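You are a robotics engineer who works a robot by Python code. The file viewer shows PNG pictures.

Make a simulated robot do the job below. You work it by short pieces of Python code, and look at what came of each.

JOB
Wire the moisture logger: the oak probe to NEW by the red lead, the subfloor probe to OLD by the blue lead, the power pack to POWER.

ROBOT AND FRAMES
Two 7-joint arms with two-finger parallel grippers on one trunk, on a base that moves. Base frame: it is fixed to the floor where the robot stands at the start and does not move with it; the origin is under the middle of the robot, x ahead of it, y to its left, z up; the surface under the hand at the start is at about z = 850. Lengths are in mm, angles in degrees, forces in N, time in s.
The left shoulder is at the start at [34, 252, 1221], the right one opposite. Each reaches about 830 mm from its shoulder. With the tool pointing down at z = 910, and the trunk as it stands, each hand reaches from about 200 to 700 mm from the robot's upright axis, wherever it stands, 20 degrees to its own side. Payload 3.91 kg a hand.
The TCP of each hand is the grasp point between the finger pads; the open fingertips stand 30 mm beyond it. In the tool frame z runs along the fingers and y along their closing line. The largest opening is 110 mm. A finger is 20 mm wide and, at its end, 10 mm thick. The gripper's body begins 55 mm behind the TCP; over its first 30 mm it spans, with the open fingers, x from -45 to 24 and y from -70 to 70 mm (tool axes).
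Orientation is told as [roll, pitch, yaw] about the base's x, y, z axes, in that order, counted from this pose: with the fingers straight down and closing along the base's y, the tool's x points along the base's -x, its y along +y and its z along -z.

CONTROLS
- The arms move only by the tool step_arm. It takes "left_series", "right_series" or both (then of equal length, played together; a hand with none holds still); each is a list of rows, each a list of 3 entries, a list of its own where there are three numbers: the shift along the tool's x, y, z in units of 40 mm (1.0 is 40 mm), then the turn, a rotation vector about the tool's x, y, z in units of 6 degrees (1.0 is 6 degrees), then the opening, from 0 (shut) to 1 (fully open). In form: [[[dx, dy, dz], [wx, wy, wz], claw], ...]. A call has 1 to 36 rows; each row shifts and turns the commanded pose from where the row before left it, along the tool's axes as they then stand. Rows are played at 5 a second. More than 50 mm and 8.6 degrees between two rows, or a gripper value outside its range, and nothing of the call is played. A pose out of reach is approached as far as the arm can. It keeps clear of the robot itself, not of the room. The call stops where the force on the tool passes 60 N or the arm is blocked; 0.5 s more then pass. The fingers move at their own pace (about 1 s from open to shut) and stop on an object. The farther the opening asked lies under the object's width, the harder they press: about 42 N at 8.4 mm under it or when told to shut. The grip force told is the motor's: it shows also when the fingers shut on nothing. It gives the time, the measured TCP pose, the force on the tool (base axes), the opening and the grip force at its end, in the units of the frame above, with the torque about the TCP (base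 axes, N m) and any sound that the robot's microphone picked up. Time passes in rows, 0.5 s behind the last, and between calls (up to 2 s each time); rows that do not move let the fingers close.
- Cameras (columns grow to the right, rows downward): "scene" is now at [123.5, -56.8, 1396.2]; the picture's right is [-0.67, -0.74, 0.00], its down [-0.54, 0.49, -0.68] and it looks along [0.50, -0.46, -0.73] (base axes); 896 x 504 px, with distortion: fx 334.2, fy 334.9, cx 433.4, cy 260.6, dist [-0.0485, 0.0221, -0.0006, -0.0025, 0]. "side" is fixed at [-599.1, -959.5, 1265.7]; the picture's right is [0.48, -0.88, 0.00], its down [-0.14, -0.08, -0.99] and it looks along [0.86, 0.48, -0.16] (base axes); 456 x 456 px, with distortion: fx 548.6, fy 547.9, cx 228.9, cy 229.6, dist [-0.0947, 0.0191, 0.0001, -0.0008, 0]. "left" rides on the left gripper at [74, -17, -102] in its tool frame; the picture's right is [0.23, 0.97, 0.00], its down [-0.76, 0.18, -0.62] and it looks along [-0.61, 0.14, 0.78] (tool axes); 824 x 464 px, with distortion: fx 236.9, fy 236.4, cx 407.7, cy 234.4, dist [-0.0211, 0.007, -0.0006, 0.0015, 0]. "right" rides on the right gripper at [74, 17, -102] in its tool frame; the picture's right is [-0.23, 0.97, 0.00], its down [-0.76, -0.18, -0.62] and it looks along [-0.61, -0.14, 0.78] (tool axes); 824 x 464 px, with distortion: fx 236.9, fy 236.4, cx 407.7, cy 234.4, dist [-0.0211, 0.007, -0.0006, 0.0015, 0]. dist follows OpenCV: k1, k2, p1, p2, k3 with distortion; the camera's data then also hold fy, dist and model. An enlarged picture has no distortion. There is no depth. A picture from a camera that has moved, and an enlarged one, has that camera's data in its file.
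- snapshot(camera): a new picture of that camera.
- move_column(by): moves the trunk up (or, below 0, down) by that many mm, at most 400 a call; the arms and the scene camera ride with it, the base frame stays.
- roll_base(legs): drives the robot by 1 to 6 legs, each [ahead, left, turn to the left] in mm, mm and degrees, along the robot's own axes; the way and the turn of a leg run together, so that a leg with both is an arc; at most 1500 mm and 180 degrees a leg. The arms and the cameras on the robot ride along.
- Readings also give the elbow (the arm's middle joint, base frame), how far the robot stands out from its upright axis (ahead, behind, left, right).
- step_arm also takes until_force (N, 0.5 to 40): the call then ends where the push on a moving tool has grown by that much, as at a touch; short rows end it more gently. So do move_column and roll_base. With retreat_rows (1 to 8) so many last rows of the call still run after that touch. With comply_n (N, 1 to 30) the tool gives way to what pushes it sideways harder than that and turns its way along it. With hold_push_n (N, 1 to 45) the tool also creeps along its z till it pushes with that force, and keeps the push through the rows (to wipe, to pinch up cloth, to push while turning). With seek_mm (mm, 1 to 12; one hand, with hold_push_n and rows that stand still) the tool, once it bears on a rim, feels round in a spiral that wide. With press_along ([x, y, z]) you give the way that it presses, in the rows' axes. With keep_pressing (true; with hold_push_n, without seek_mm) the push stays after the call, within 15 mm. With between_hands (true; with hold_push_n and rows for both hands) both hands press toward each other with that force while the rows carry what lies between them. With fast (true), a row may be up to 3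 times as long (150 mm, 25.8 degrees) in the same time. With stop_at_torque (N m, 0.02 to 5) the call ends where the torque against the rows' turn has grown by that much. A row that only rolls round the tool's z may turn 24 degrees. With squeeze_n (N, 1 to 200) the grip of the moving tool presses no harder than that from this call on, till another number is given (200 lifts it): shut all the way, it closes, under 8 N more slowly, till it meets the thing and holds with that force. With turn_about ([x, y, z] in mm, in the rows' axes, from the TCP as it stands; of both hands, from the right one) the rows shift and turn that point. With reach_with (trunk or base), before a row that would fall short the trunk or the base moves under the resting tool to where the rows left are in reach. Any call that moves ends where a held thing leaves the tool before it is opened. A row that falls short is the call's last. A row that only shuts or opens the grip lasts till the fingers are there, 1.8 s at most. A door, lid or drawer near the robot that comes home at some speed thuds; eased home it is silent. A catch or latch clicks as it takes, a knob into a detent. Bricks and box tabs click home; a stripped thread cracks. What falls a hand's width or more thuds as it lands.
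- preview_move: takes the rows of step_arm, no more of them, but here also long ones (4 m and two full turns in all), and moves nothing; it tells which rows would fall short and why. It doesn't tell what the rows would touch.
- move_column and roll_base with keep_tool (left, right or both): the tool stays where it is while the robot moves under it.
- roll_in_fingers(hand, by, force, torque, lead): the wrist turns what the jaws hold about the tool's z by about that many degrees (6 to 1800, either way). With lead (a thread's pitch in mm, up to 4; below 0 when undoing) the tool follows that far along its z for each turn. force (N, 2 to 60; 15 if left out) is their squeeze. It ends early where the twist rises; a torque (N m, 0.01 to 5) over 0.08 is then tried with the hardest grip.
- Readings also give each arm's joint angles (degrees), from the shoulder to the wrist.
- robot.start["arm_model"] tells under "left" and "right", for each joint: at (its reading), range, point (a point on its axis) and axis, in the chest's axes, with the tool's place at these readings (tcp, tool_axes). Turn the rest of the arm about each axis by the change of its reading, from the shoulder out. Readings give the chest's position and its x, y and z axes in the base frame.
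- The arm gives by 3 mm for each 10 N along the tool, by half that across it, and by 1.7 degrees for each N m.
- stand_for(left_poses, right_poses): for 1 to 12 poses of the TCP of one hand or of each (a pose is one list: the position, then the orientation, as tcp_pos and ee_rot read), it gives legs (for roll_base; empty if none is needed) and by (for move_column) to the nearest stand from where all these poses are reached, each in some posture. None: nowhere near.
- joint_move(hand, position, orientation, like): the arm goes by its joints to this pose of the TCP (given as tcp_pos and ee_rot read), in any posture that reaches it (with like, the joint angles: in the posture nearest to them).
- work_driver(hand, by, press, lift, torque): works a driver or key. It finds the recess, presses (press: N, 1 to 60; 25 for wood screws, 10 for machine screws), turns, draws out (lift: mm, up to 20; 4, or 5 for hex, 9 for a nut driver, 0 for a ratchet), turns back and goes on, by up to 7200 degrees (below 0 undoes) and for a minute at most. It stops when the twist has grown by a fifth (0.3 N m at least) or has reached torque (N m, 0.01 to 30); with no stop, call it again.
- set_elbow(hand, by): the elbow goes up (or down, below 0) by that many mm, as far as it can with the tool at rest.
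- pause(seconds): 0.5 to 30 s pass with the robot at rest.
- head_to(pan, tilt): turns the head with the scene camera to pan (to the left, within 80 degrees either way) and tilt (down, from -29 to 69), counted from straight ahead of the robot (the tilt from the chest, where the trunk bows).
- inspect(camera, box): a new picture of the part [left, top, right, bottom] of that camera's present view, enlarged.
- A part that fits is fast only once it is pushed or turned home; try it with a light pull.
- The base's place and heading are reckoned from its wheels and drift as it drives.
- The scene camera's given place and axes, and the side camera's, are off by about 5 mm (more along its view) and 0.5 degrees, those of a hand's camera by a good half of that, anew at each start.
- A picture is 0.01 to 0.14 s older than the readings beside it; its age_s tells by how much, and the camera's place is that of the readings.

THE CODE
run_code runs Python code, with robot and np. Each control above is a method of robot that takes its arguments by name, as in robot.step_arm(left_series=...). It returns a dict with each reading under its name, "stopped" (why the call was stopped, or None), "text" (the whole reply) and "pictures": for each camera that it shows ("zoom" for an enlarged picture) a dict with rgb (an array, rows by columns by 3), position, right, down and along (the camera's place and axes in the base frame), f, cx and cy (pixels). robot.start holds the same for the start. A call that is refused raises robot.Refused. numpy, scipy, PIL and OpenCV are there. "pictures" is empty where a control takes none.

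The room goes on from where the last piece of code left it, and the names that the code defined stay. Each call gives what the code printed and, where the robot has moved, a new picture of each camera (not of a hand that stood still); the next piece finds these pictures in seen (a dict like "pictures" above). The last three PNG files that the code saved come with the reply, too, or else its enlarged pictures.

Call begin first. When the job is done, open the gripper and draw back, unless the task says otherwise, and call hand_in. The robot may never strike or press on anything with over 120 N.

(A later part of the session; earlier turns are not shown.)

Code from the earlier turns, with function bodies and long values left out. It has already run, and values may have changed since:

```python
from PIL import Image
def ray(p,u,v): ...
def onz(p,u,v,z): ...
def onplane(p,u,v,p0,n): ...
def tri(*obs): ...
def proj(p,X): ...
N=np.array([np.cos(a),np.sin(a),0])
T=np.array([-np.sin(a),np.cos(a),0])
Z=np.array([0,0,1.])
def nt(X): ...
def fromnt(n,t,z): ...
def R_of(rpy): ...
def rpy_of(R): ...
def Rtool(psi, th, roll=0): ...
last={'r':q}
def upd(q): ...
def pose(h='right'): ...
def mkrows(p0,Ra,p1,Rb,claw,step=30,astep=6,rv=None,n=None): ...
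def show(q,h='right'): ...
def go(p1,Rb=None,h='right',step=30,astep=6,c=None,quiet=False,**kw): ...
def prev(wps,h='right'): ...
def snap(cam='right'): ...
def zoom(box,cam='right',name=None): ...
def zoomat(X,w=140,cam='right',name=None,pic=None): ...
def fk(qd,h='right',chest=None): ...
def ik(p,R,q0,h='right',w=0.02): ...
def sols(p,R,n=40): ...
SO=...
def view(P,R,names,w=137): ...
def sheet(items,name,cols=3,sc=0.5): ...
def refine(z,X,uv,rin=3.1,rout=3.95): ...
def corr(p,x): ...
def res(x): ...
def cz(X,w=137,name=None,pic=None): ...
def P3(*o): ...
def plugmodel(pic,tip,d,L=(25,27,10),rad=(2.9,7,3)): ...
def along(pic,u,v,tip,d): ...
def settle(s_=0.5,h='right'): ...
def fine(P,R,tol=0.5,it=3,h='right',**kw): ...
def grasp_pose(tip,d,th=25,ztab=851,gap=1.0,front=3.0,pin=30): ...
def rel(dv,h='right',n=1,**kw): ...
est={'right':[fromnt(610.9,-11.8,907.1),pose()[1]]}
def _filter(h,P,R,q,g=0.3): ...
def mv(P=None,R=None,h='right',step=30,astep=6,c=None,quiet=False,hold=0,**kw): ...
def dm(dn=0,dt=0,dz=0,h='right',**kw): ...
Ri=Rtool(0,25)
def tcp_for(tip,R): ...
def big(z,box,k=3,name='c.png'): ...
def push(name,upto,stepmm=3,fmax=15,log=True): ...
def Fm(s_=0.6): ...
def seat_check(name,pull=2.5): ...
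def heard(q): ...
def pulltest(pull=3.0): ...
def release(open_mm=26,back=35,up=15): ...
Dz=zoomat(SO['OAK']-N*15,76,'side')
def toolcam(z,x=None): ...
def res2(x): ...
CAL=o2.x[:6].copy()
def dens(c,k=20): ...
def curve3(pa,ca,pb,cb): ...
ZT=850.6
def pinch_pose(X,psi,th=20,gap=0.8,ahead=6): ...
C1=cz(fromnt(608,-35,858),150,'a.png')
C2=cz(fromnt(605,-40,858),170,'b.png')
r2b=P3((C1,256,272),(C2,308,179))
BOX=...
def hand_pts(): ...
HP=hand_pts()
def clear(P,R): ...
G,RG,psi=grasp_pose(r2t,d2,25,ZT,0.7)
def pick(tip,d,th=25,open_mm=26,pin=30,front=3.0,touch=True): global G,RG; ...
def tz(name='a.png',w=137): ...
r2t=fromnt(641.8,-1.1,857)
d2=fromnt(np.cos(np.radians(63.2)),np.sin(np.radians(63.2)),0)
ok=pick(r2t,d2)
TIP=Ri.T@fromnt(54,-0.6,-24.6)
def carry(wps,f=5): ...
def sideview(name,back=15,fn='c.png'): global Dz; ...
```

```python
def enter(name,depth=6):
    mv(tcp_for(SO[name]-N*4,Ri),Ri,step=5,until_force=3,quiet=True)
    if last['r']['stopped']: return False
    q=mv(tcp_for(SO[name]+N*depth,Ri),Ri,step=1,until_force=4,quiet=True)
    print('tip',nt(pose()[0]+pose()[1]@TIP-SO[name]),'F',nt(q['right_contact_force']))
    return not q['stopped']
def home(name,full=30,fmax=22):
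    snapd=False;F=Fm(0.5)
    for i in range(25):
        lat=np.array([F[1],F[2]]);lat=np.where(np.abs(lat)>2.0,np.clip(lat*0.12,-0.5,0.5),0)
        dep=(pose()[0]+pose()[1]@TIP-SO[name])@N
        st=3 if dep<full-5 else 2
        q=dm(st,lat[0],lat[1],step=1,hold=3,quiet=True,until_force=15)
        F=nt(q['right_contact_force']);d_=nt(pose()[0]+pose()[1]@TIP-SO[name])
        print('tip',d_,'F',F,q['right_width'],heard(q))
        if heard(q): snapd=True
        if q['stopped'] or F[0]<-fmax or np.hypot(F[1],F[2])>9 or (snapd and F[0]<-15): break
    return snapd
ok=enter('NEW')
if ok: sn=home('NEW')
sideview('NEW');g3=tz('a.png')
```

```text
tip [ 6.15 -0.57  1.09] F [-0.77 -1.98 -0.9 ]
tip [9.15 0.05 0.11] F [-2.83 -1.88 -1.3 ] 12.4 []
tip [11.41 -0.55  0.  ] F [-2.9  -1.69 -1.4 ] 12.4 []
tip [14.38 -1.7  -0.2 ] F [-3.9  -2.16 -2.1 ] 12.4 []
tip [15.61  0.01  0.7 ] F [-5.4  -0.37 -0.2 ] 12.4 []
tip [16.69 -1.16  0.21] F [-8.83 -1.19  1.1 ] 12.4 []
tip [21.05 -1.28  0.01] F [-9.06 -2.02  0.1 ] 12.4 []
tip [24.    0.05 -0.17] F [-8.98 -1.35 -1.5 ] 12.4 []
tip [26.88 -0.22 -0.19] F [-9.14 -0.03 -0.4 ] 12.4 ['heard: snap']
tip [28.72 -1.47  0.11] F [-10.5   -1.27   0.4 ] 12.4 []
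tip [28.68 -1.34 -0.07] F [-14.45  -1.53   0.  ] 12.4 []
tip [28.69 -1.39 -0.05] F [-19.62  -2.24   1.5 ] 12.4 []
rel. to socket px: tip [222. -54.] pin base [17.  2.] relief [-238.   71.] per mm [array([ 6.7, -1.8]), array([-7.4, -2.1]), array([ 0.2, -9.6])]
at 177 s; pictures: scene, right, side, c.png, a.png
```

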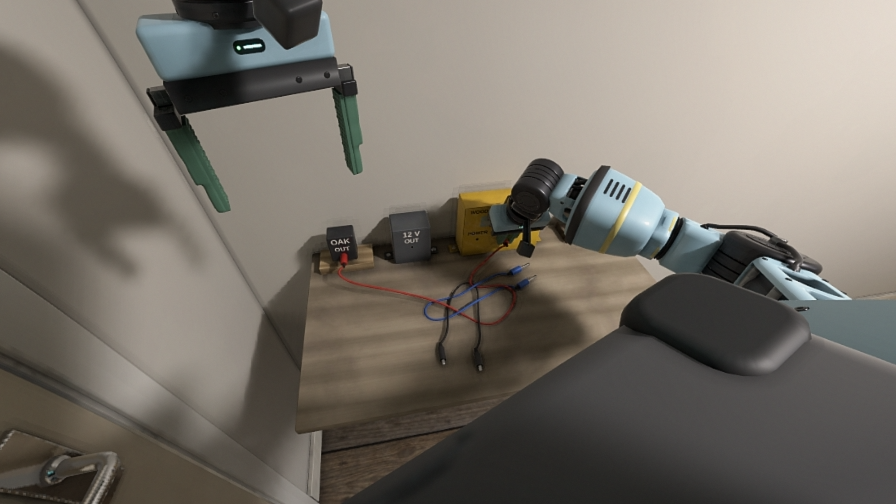

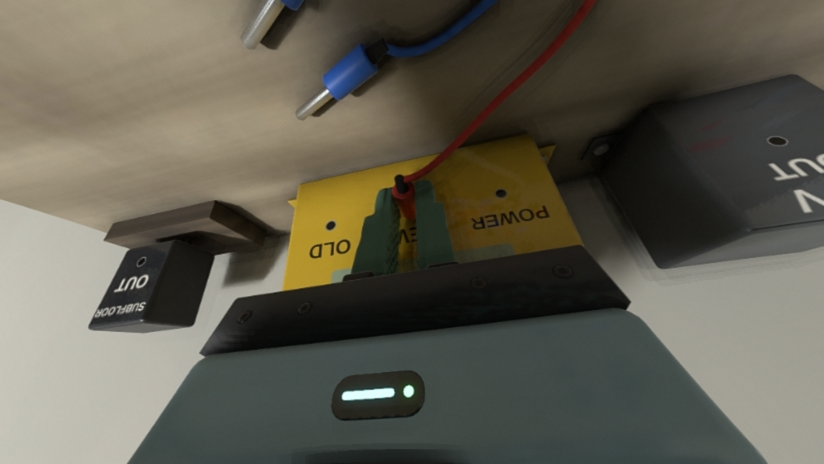

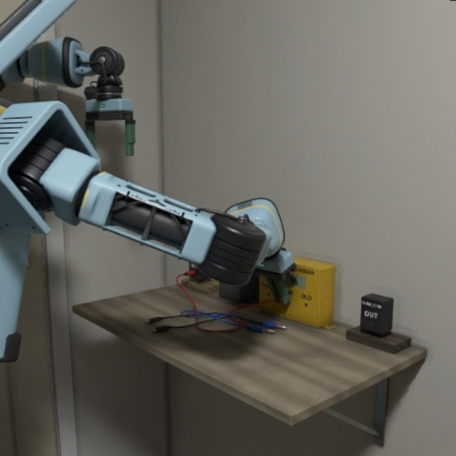

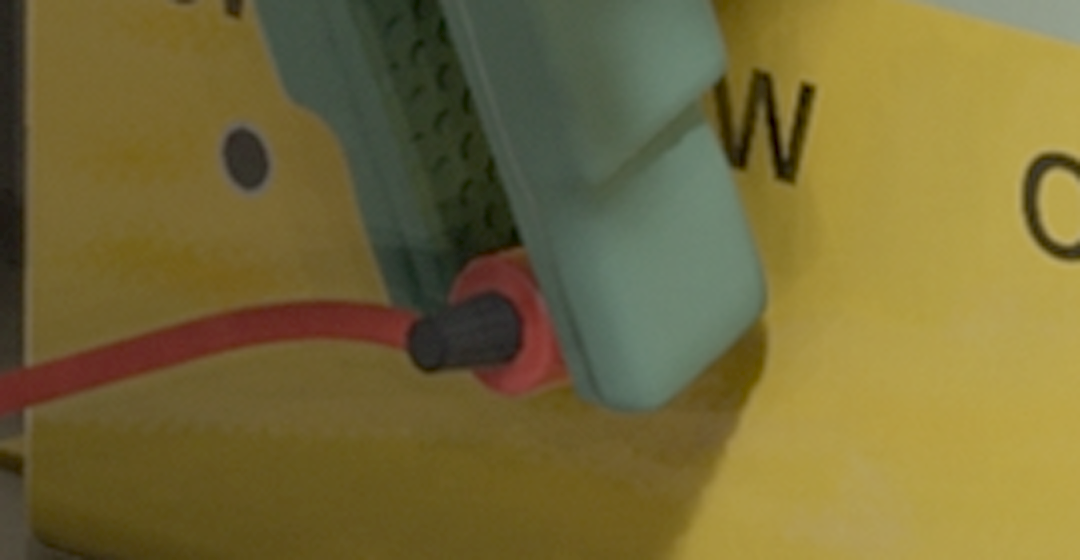

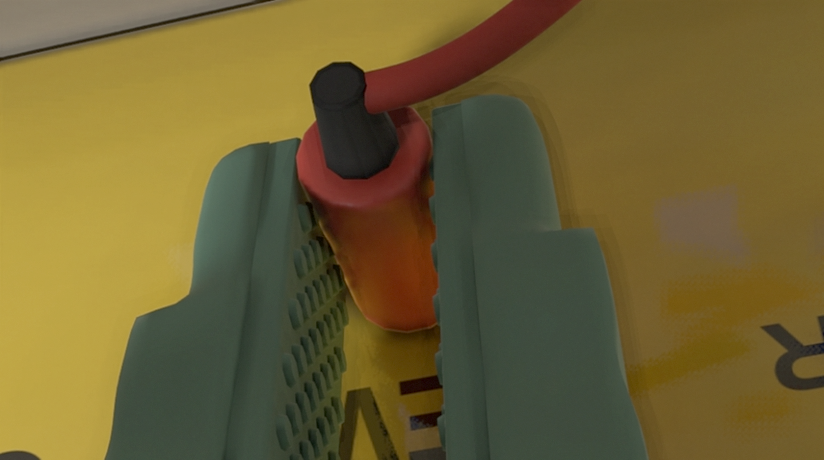

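```python
def pulltest(pull=3.0):
    p0=pose()[0]
    for i in range(14):
        F=Fm(0.5)
        if F[0]>pull: break
        st=float(np.clip((pull+0.5-F[0])/3.0,0.6,3))
        q=dm(-st,0,0,quiet=True)
        if heard(q):print(heard(q))
    print('  pull',F,'moved',nt(pose()[0]-p0))
    for i in range(8):
        q=dm(0.9,0,0,quiet=True);F=Fm(0.5)
        if F[0]<-0.2: break
    print('  rest',F,'moved',nt(pose()[0]-p0))
pulltest()
release(26,25,30)
sideview('NEW')
dm(-15,0,20,quiet=True)
mv(fromnt(590,-290,965),Rtool(0,5),c=0.8,quiet=True);settle()
C1=cz(fromnt(600,-268,858),180,'a.png')
```

```text
pull [ 3.02 -0.39 -1.9 ] moved [-0.32 -0.01 -0.7 ]
  rest [-3.31 -0.56 -0.6 ] moved [-0.32 -0.01 -0.6 ]
t 187.6 stop None | ntz [ 632.93 -249.58  954.  ] rot [-0.1, -25.1, -19.8] F(ntz) [-0.15 -0.16  0.4 ] w 26.6 g 0.1 
   q [57.3, 66.3, -43.4, 103.9, 53.4, -77.7, 50.5] elbow [ 330.94 -460.16 1115.5 ]
    ["right joints allow a turn about the tool's z of: [210.0, -230.0]"]
   est [ 633.2  -249.07  954.21] torque [-0.02  0.   -0.01]
rel. to socket px: tip [  38. -303.] pin base [-174. -250.] relief [-436. -184.] per mm [array([ 6.9, -1.7]), array([-7.4, -2. ]), array([ 0.2, -9.8])]
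at 190 s; pictures: scene, right, side, c.png, a.png
```

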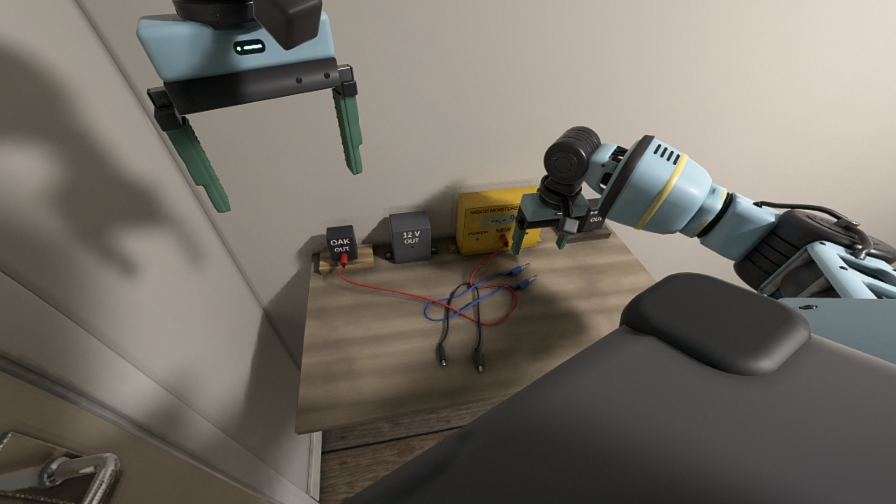

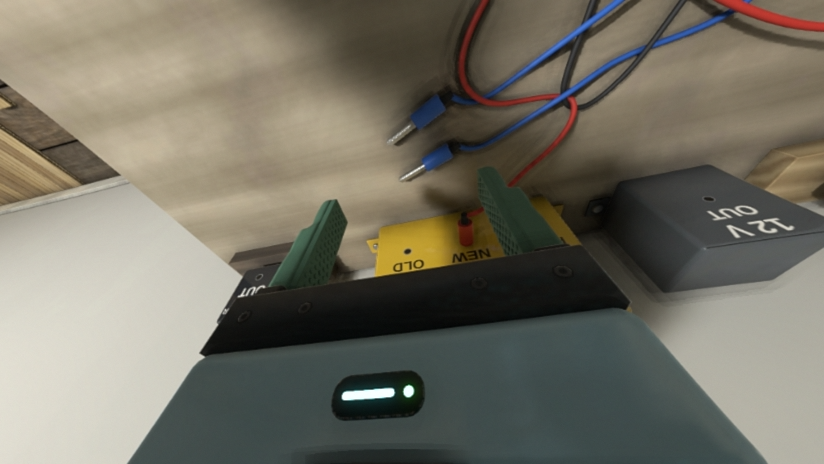

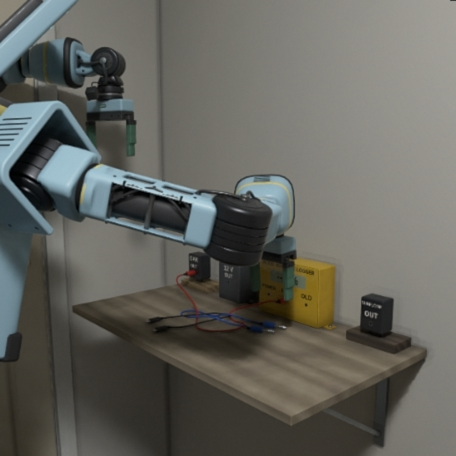

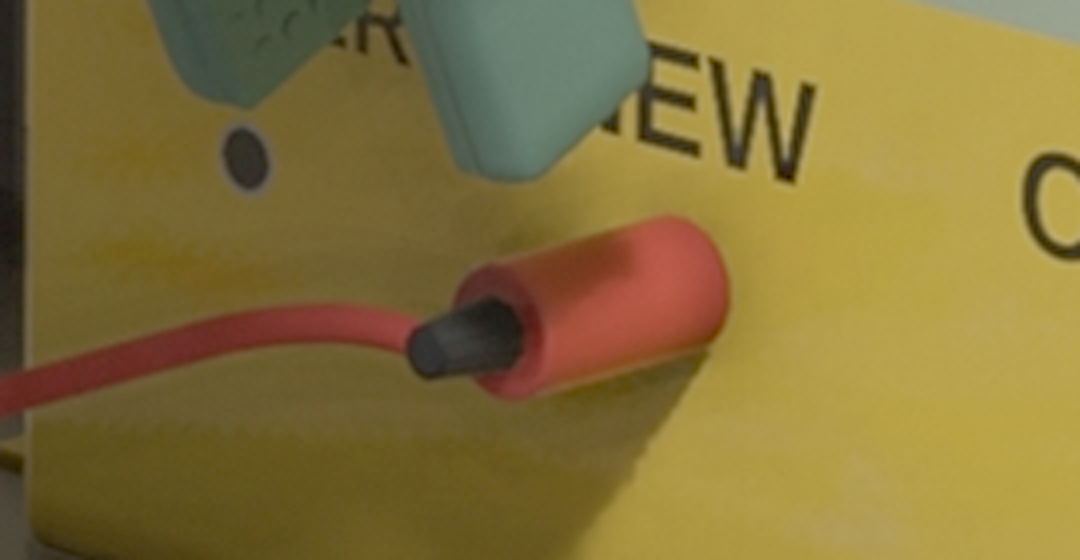

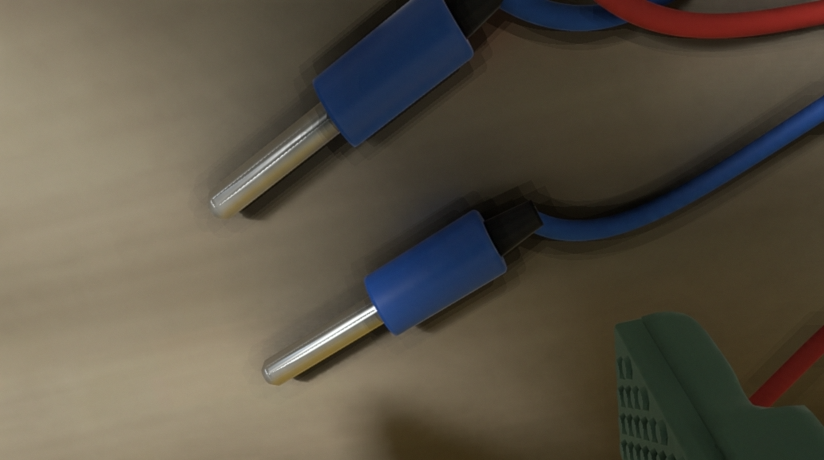

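```python
C1b=corr(zoom([370,60,520,190]),CAL)
mv(fromnt(520,-170,1020),Rtool(0,-5),c=1.0,quiet=True);settle()
OV=corr(zoom([230,20,630,245],name='c.png'),CAL)
pv=prev([(fromnt(590,-235,945),Rtool(-65,15)),(fromnt(606,-255,883),Rtool(-70,25))])
mv(fromnt(585,-235,945),Rtool(-65,15),c=0.5);settle()
C2=cz(fromnt(598,-268,858),170,'b.png')
Image.fromarray(C1b['rgb']).save('a.png')
```

```text
4 every row is in reach
t 194.7 stop None | ntz [ 585.11 -234.84  945.6 ] rot [0.1, -14.9, -85.3] F(ntz) [-0.09 -0.03 -0.9 ] w 54.6 g 0.0 
   q [69.1, 59.4, -55.1, 101.1, 59.2, -101.7, 118.5] elbow [ 366.92 -429.19 1115.2 ]
    ["right joints allow a turn about the tool's z of: [60.0, -290.0]"]
   est [ 585.03 -234.95  945.18] torque [-0.   -0.02  0.01]
at 195 s; pictures: scene, right, side, c.png, b.png, a.png
```

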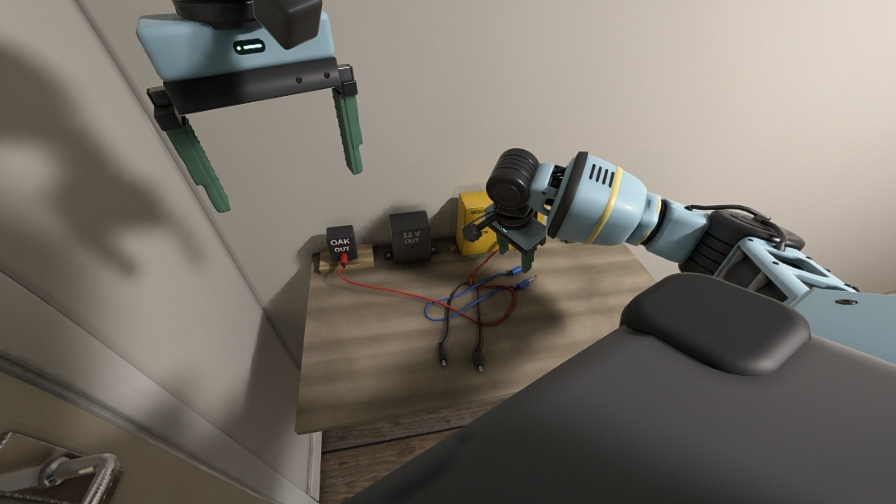

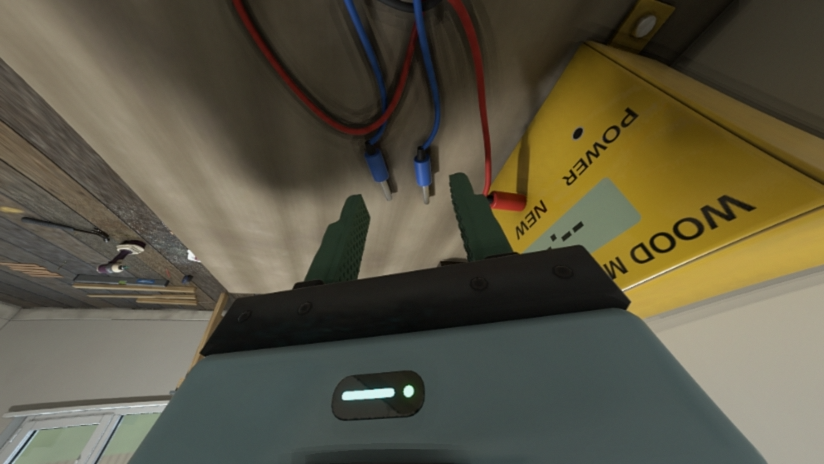

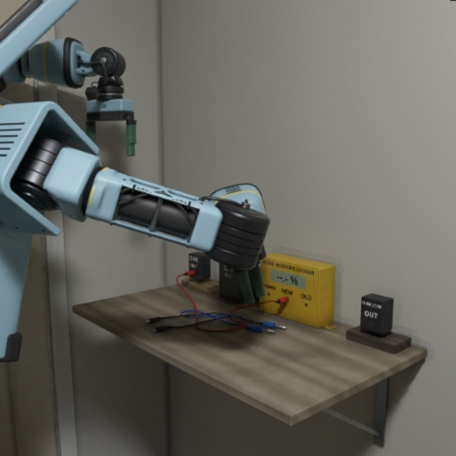

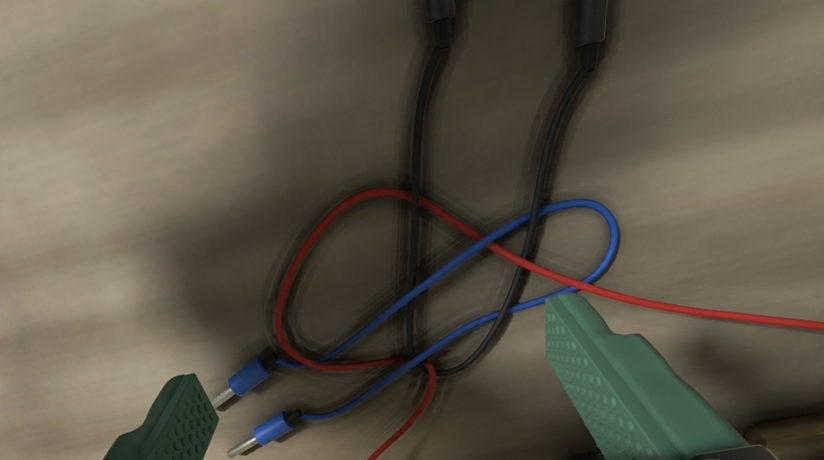

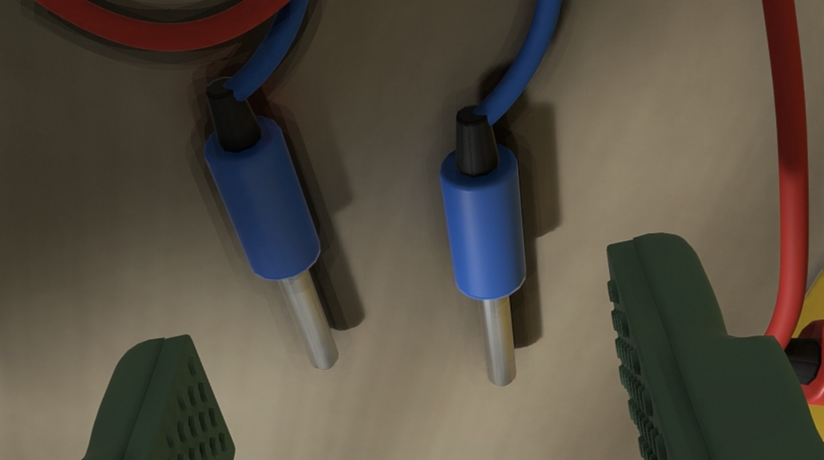

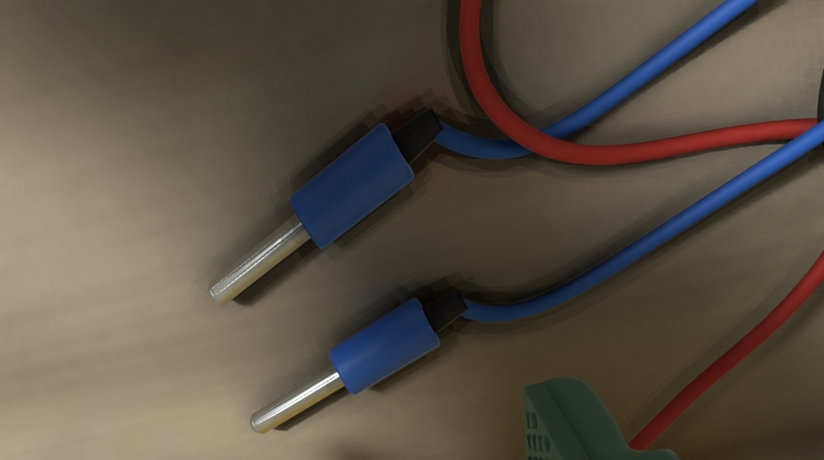

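```python
b2t=P3((C1b,253,424),(C2,502,376));b2b=P3((C1b,464,302),(C2,471,115));print(np.linalg.norm(b2t-b2b))
b1t=P3((C1b,212,298),(C2,324,359));b1b=P3((C1b,438,119),(C2,220,89));print(np.linalg.norm(b1t-b1b))
blue=[(275,358),(300,364),(335,352),(415,292),(488,240),(533,214),(580,202),(605,210),(616,240),(605,270),(578,288),(510,311),(460,333),(418,360),(370,392),(335,413),(302,414)]
blk=[(441,45),(425,85),(416,140),(414,200),(412,290),(410,345),(417,365),(440,373),(470,358),(500,322),(522,265),(535,210),(548,145),(568,100),(588,68)]
for nm,c in (('blue',blue),('black',blk)):
    P=np.array([nt(onz(OV,u,v,857)) for u,v in c]);print(nm,np.linalg.norm(np.diff(P,axis=0),axis=1).sum());print(P[:,:2].round().tolist())
G,RG,psi=grasp_pose(b2t,b2t-b2b,25,ZT,0.7);print(nt(G),psi,clear(G,RG))
```

```text
[ 626.19 -304.33  854.46] [0.75 0.75]
[ 603.12 -242.64  856.1 ] [0.23 0.23]
65.88629424028102
[ 587.47 -305.24  854.94] [0.17 0.17]
[ 560.48 -245.26  856.02] [0.55 0.55]
65.78271751273255
blue 445.51108108920425
[[561.0, -245.0], [568.0, -231.0], [565.0, -208.0], [539.0, -153.0], [521.0, -110.0], [513.0, -87.0], [513.0, -63.0], [519.0, -51.0], [536.0, -44.0], [551.0, -49.0], [557.0, -64.0], [562.0, -102.0], [570.0, -131.0], [581.0, -159.0], [597.0, -193.0], [608.0, -219.0], [604.0, -241.0]]
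black 341.98068792923124
[[435.0, -123.0], [447.0, -132.0], [467.0, -140.0], [493.0, -146.0], [538.0, -155.0], [571.0, -162.0], [585.0, -160.0], [593.0, -147.0], [587.0, -127.0], [568.0, -108.0], [538.0, -94.0], [511.0, -86.0], [484.0, -78.0], [467.0, -69.0], [458.0, -61.0]]
[ 607.01 -253.06  882.72] -69.49279625474034 {'pack': 94.2, 'logger': 14.2, 'oak': 212.9, 'sub': 207.1, 'wall': 79.7, 'shelf': 69.4}
at 195 s; pictures: none, as the robot has not moved
```

```python
def pinch(X,psi,th=15,open_mm=13,gap=1.2,ahead=8,sq=12,fn='a.png'):
    G,RG=pinch_pose(X,psi,th,gap,ahead);print('G',nt(G),clear(G,RG))
    mv(G+Z*35,RG,c=open_mm/110,step=12,until_force=5,quiet=True)
    if last['r']['stopped']: return False
    tz('c.png',260)
    mv(G,RG,step=3,until_force=3,quiet=True)
    tz(fn,260)
    return not last['r']['stopped']
ok=pinch(fromnt(549,-175,857),-65);print(ok)
```

```text
G [ 546.42 -169.47  883.37] {'pack': 94.7, 'logger': 72.5, 'oak': 200.0, 'sub': 294.1, 'wall': 138.0, 'shelf': 79.7}
True
at 202 s; pictures: scene, right, side, c.png, a.png
```

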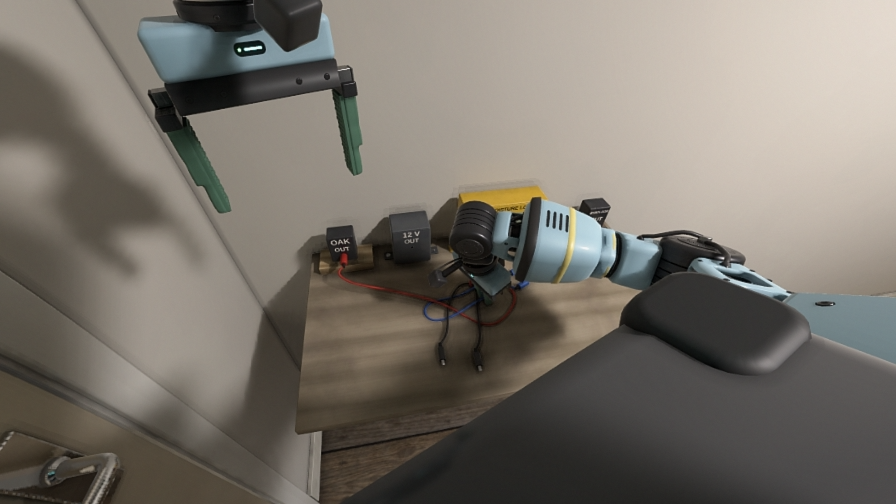

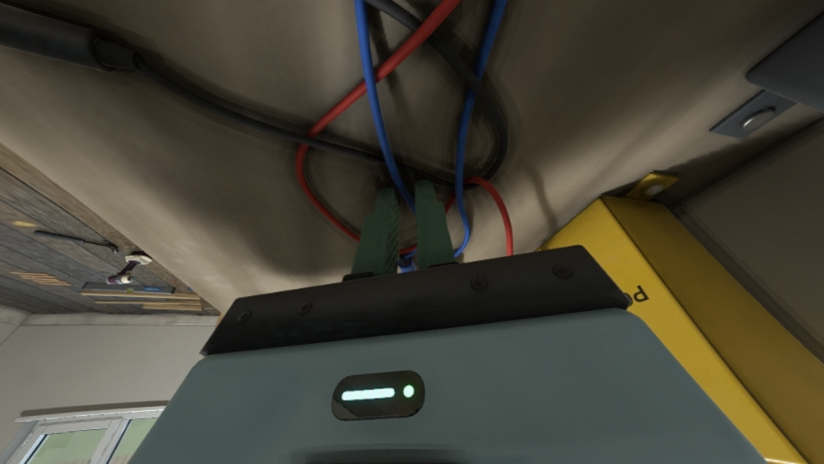

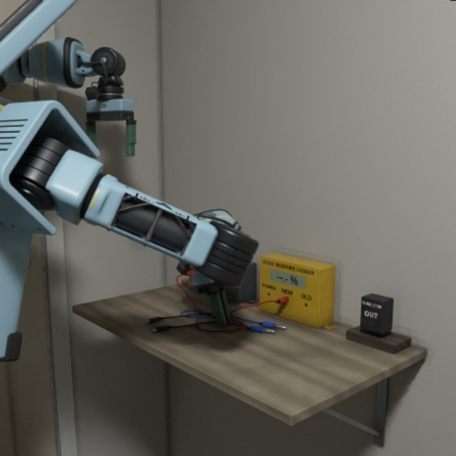

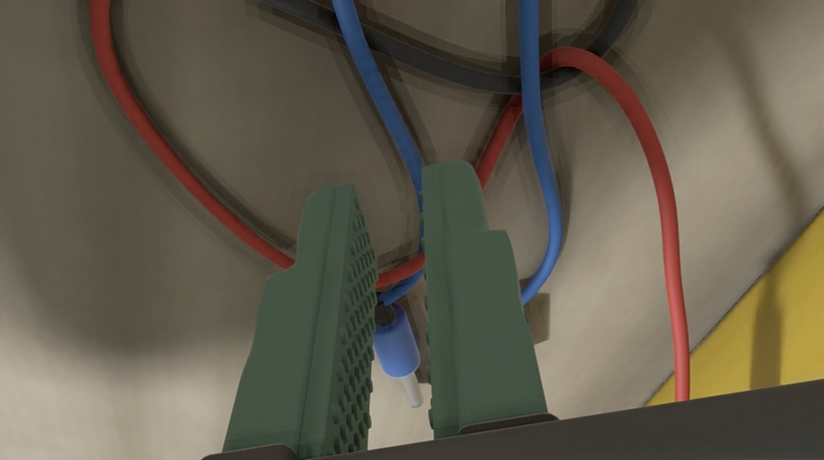

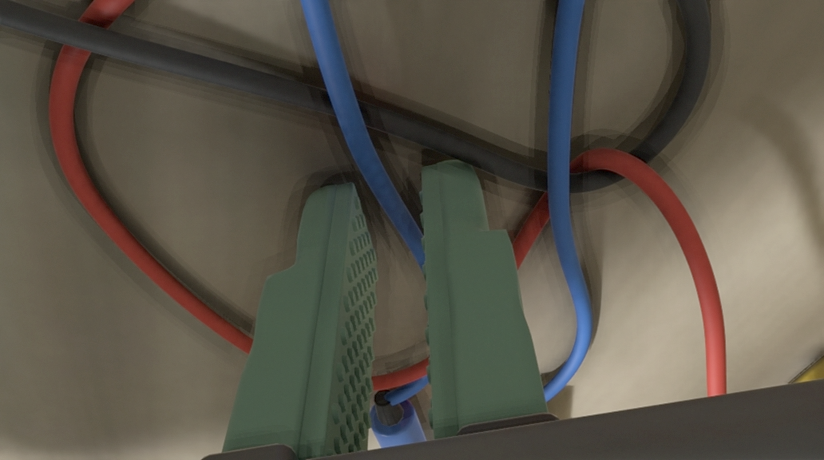

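```python
mv(c=0.0,hold=6,squeeze_n=15,quiet=True);print(last['r']['right_width'])
dm(-2,4,14,step=4,quiet=True,until_force=3)
fr=[]
for i in range(2):
    q=dm(-12,26,2,step=4,quiet=True,until_force=3);print(nt(est['right'][0]),nt(q['right_contact_force']),q['right_width'])
    fr.append(zoomat(fromnt(550,-210,865),100,'side')['rgb'])
sheet(fr,'a.png',2,1.4)
e_=zoomat(fromnt(550,-190,860),150,'scene','b.png')
```

```text
3.3
[ 532.4  -139.92  899.24] [ 0.2  -0.25 -0.4 ] 3.3
[ 520.56 -113.88  901.02] [ 0.7  -0.17  0.1 ] 3.3
at 209 s; pictures: scene, right, side, a.png, b.png
```

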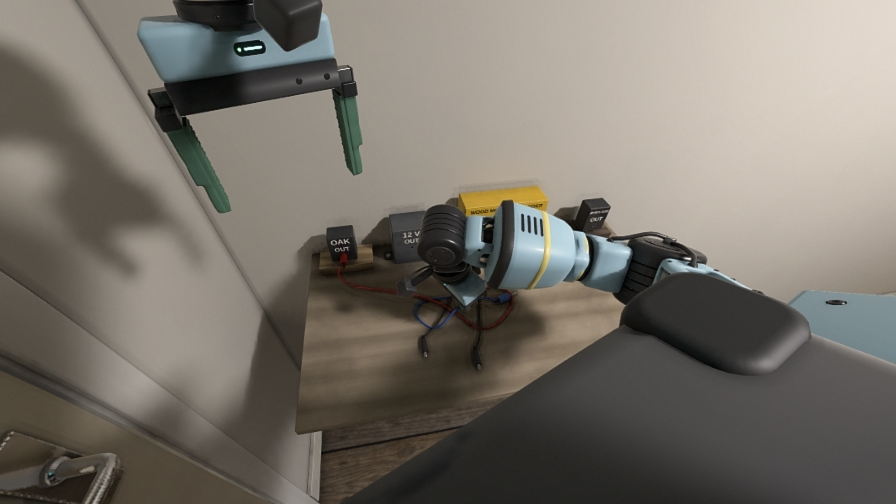

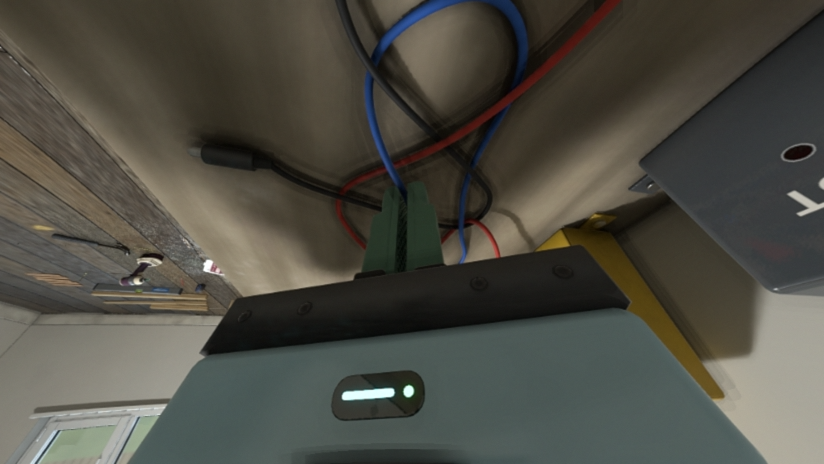

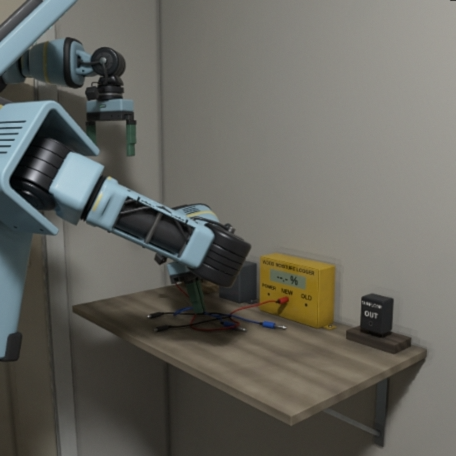

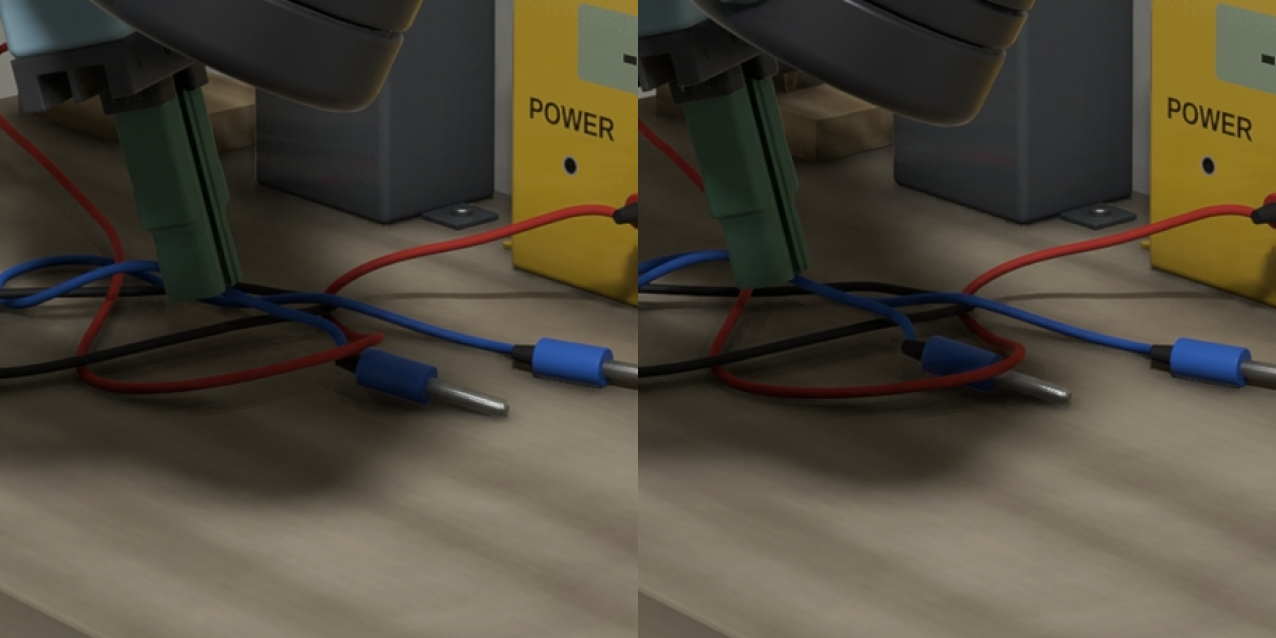

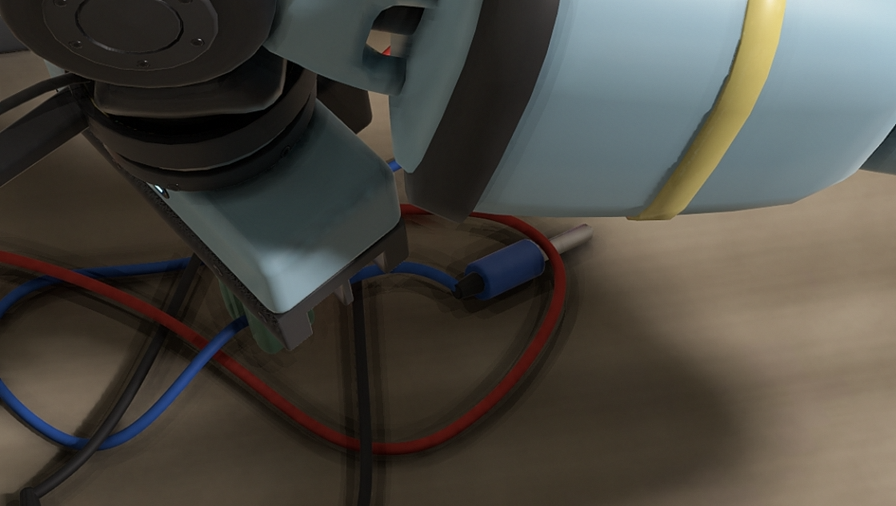

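```python
fr=[]
for i in range(2):
    q=dm(-6,17,6,step=4,quiet=True,until_force=3);print(nt(est['right'][0]),nt(q['right_contact_force']),q['right_width'])
    fr.append(zoomat(fromnt(545,-190,865),100,'side')['rgb'])
sheet(fr,'a.png',2,1.4)
e_=zoomat(fromnt(530,-150,860),180,'scene','b.png')
```

```text
[514.5  -96.89 906.98] [-0.27  0.75 -0.4 ] 3.3
[508.38 -80.26 913.38] [-1.13  0.76 -0.4 ] 3.3
at 212 s; pictures: scene, right, side, a.png, b.png
```

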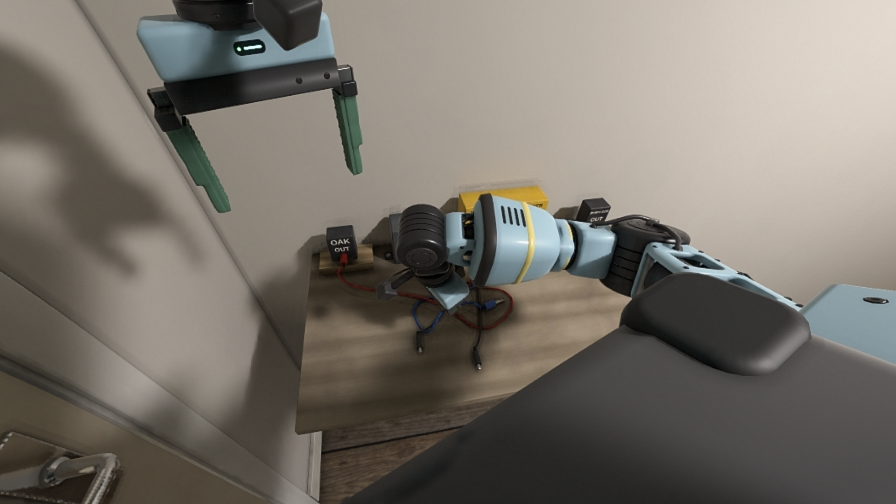

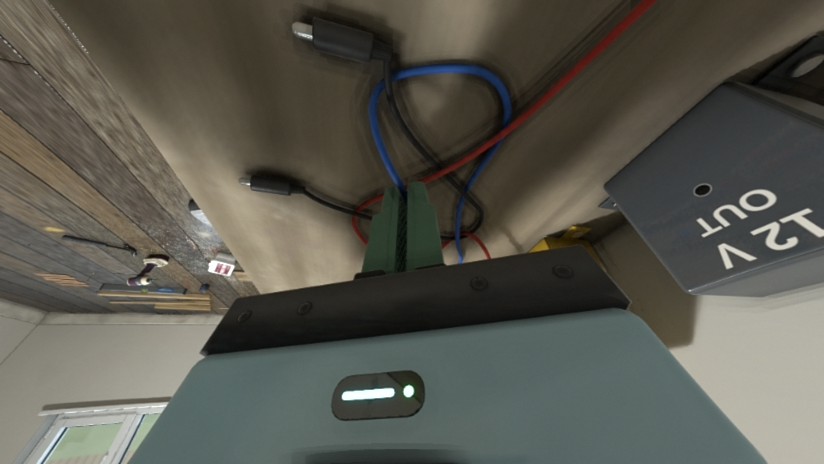

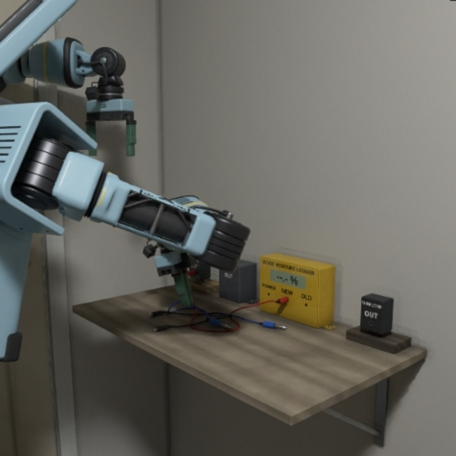

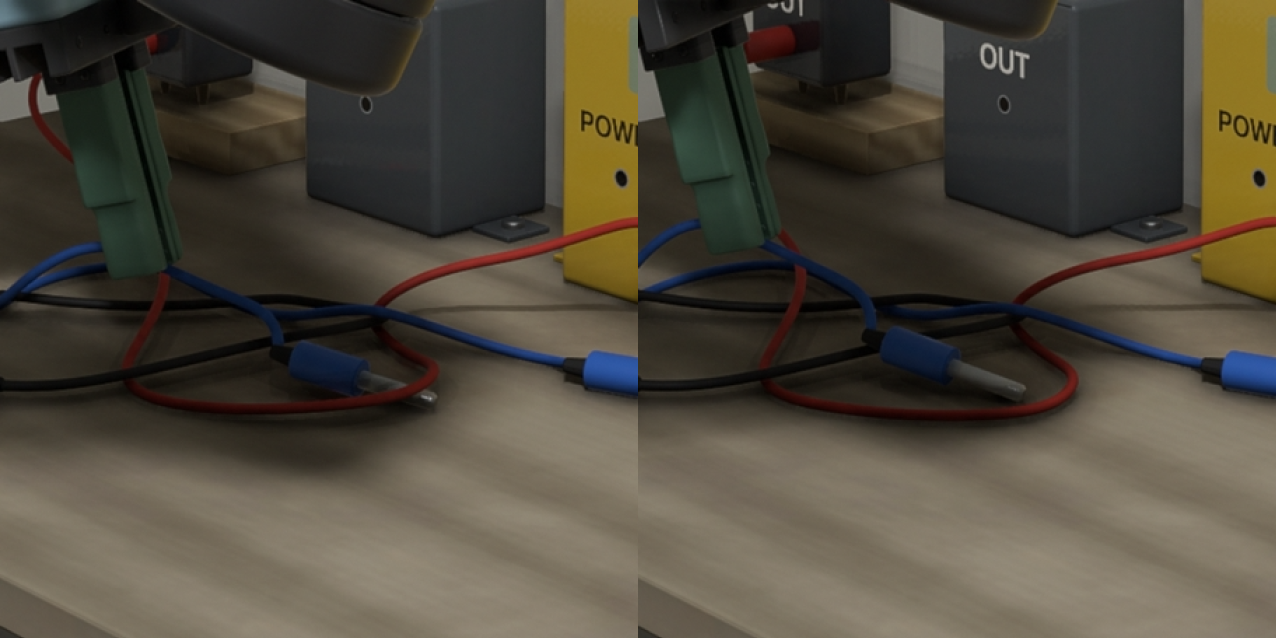

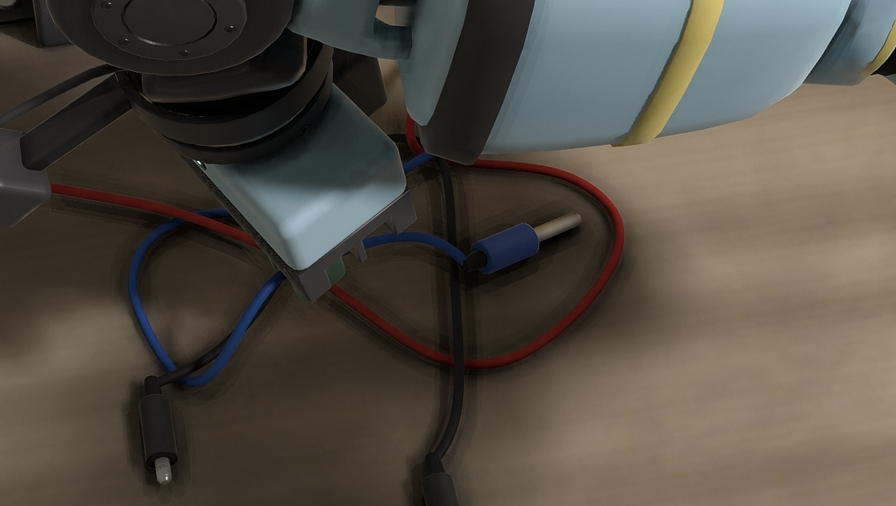

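```python
dm(0,0,-12,step=3,quiet=True,until_force=3)
mv(c=14/110,hold=4,quiet=True,squeeze_n=200)
dm(0,0,50,step=8,quiet=True)
mv(fromnt(520,-150,1020),Rtool(0,-5),c=1.0,quiet=True);settle()
OV=corr(zoom([230,0,630,225],name='c.png'),CAL)
```

```text
at 220 s; pictures: scene, right, side, c.png
```

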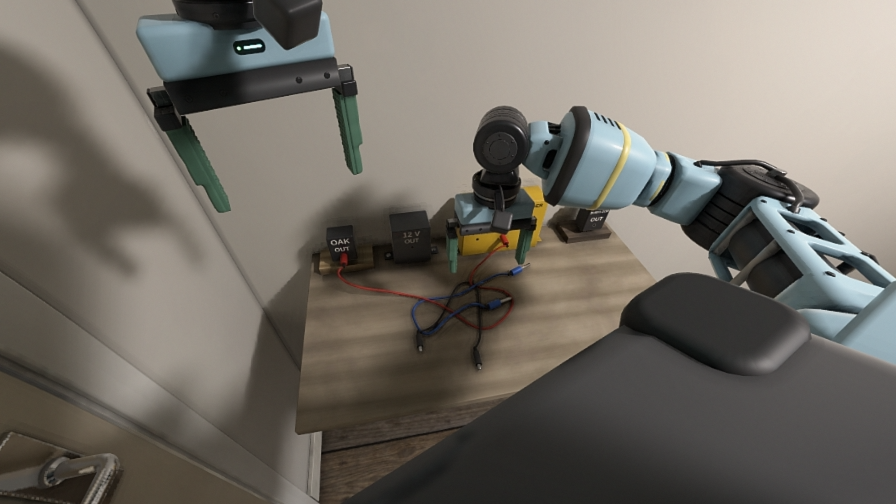

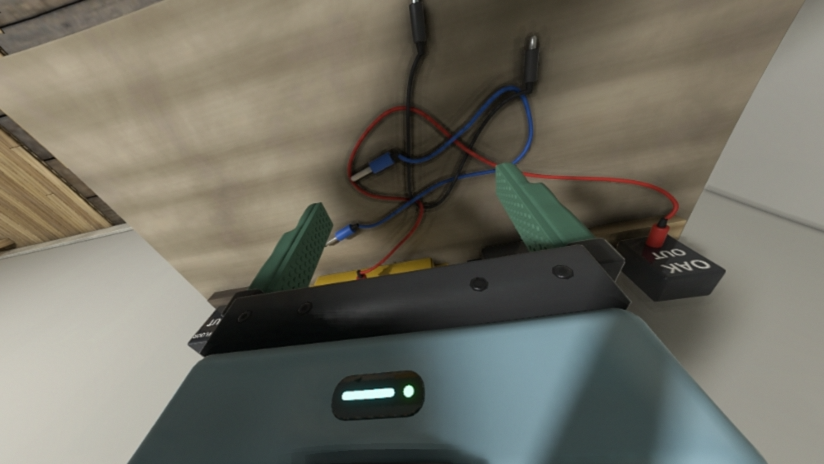

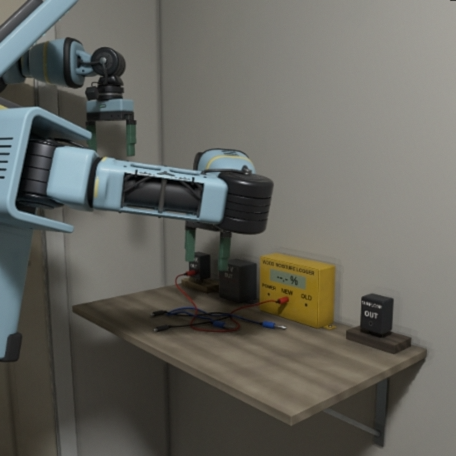

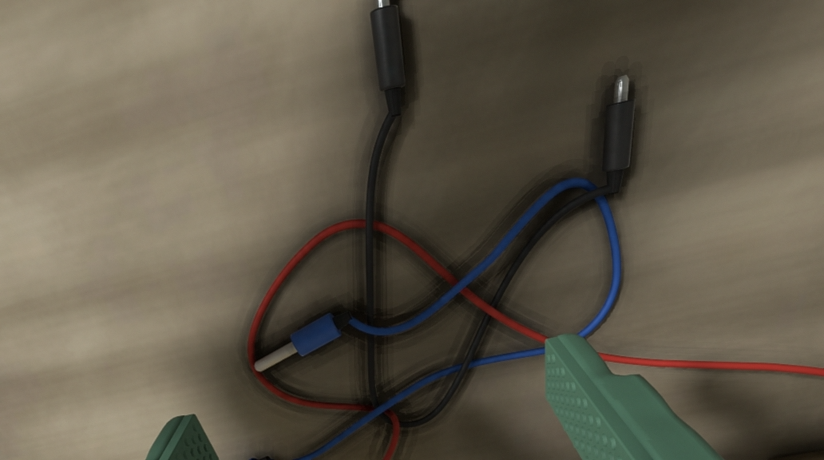

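```python
mv(fromnt(592,-230,935),Rtool(-69,20),c=0.35,quiet=True);settle()
C2=cz(fromnt(612,-270,858),137,'b.png')
Image.fromarray(plugmodel(C2,b2t+Z*(857-b2t[2]),(b2t-b2b)*[1,1,0]-Z*0.8,L=(30,26,10))).save('b.png')
print(nt(b2t),nt(b2b))
```

```text
[ 626.19 -304.33  854.46] [ 603.12 -242.64  856.1 ]
at 223 s; pictures: scene, right, side, b.png
```

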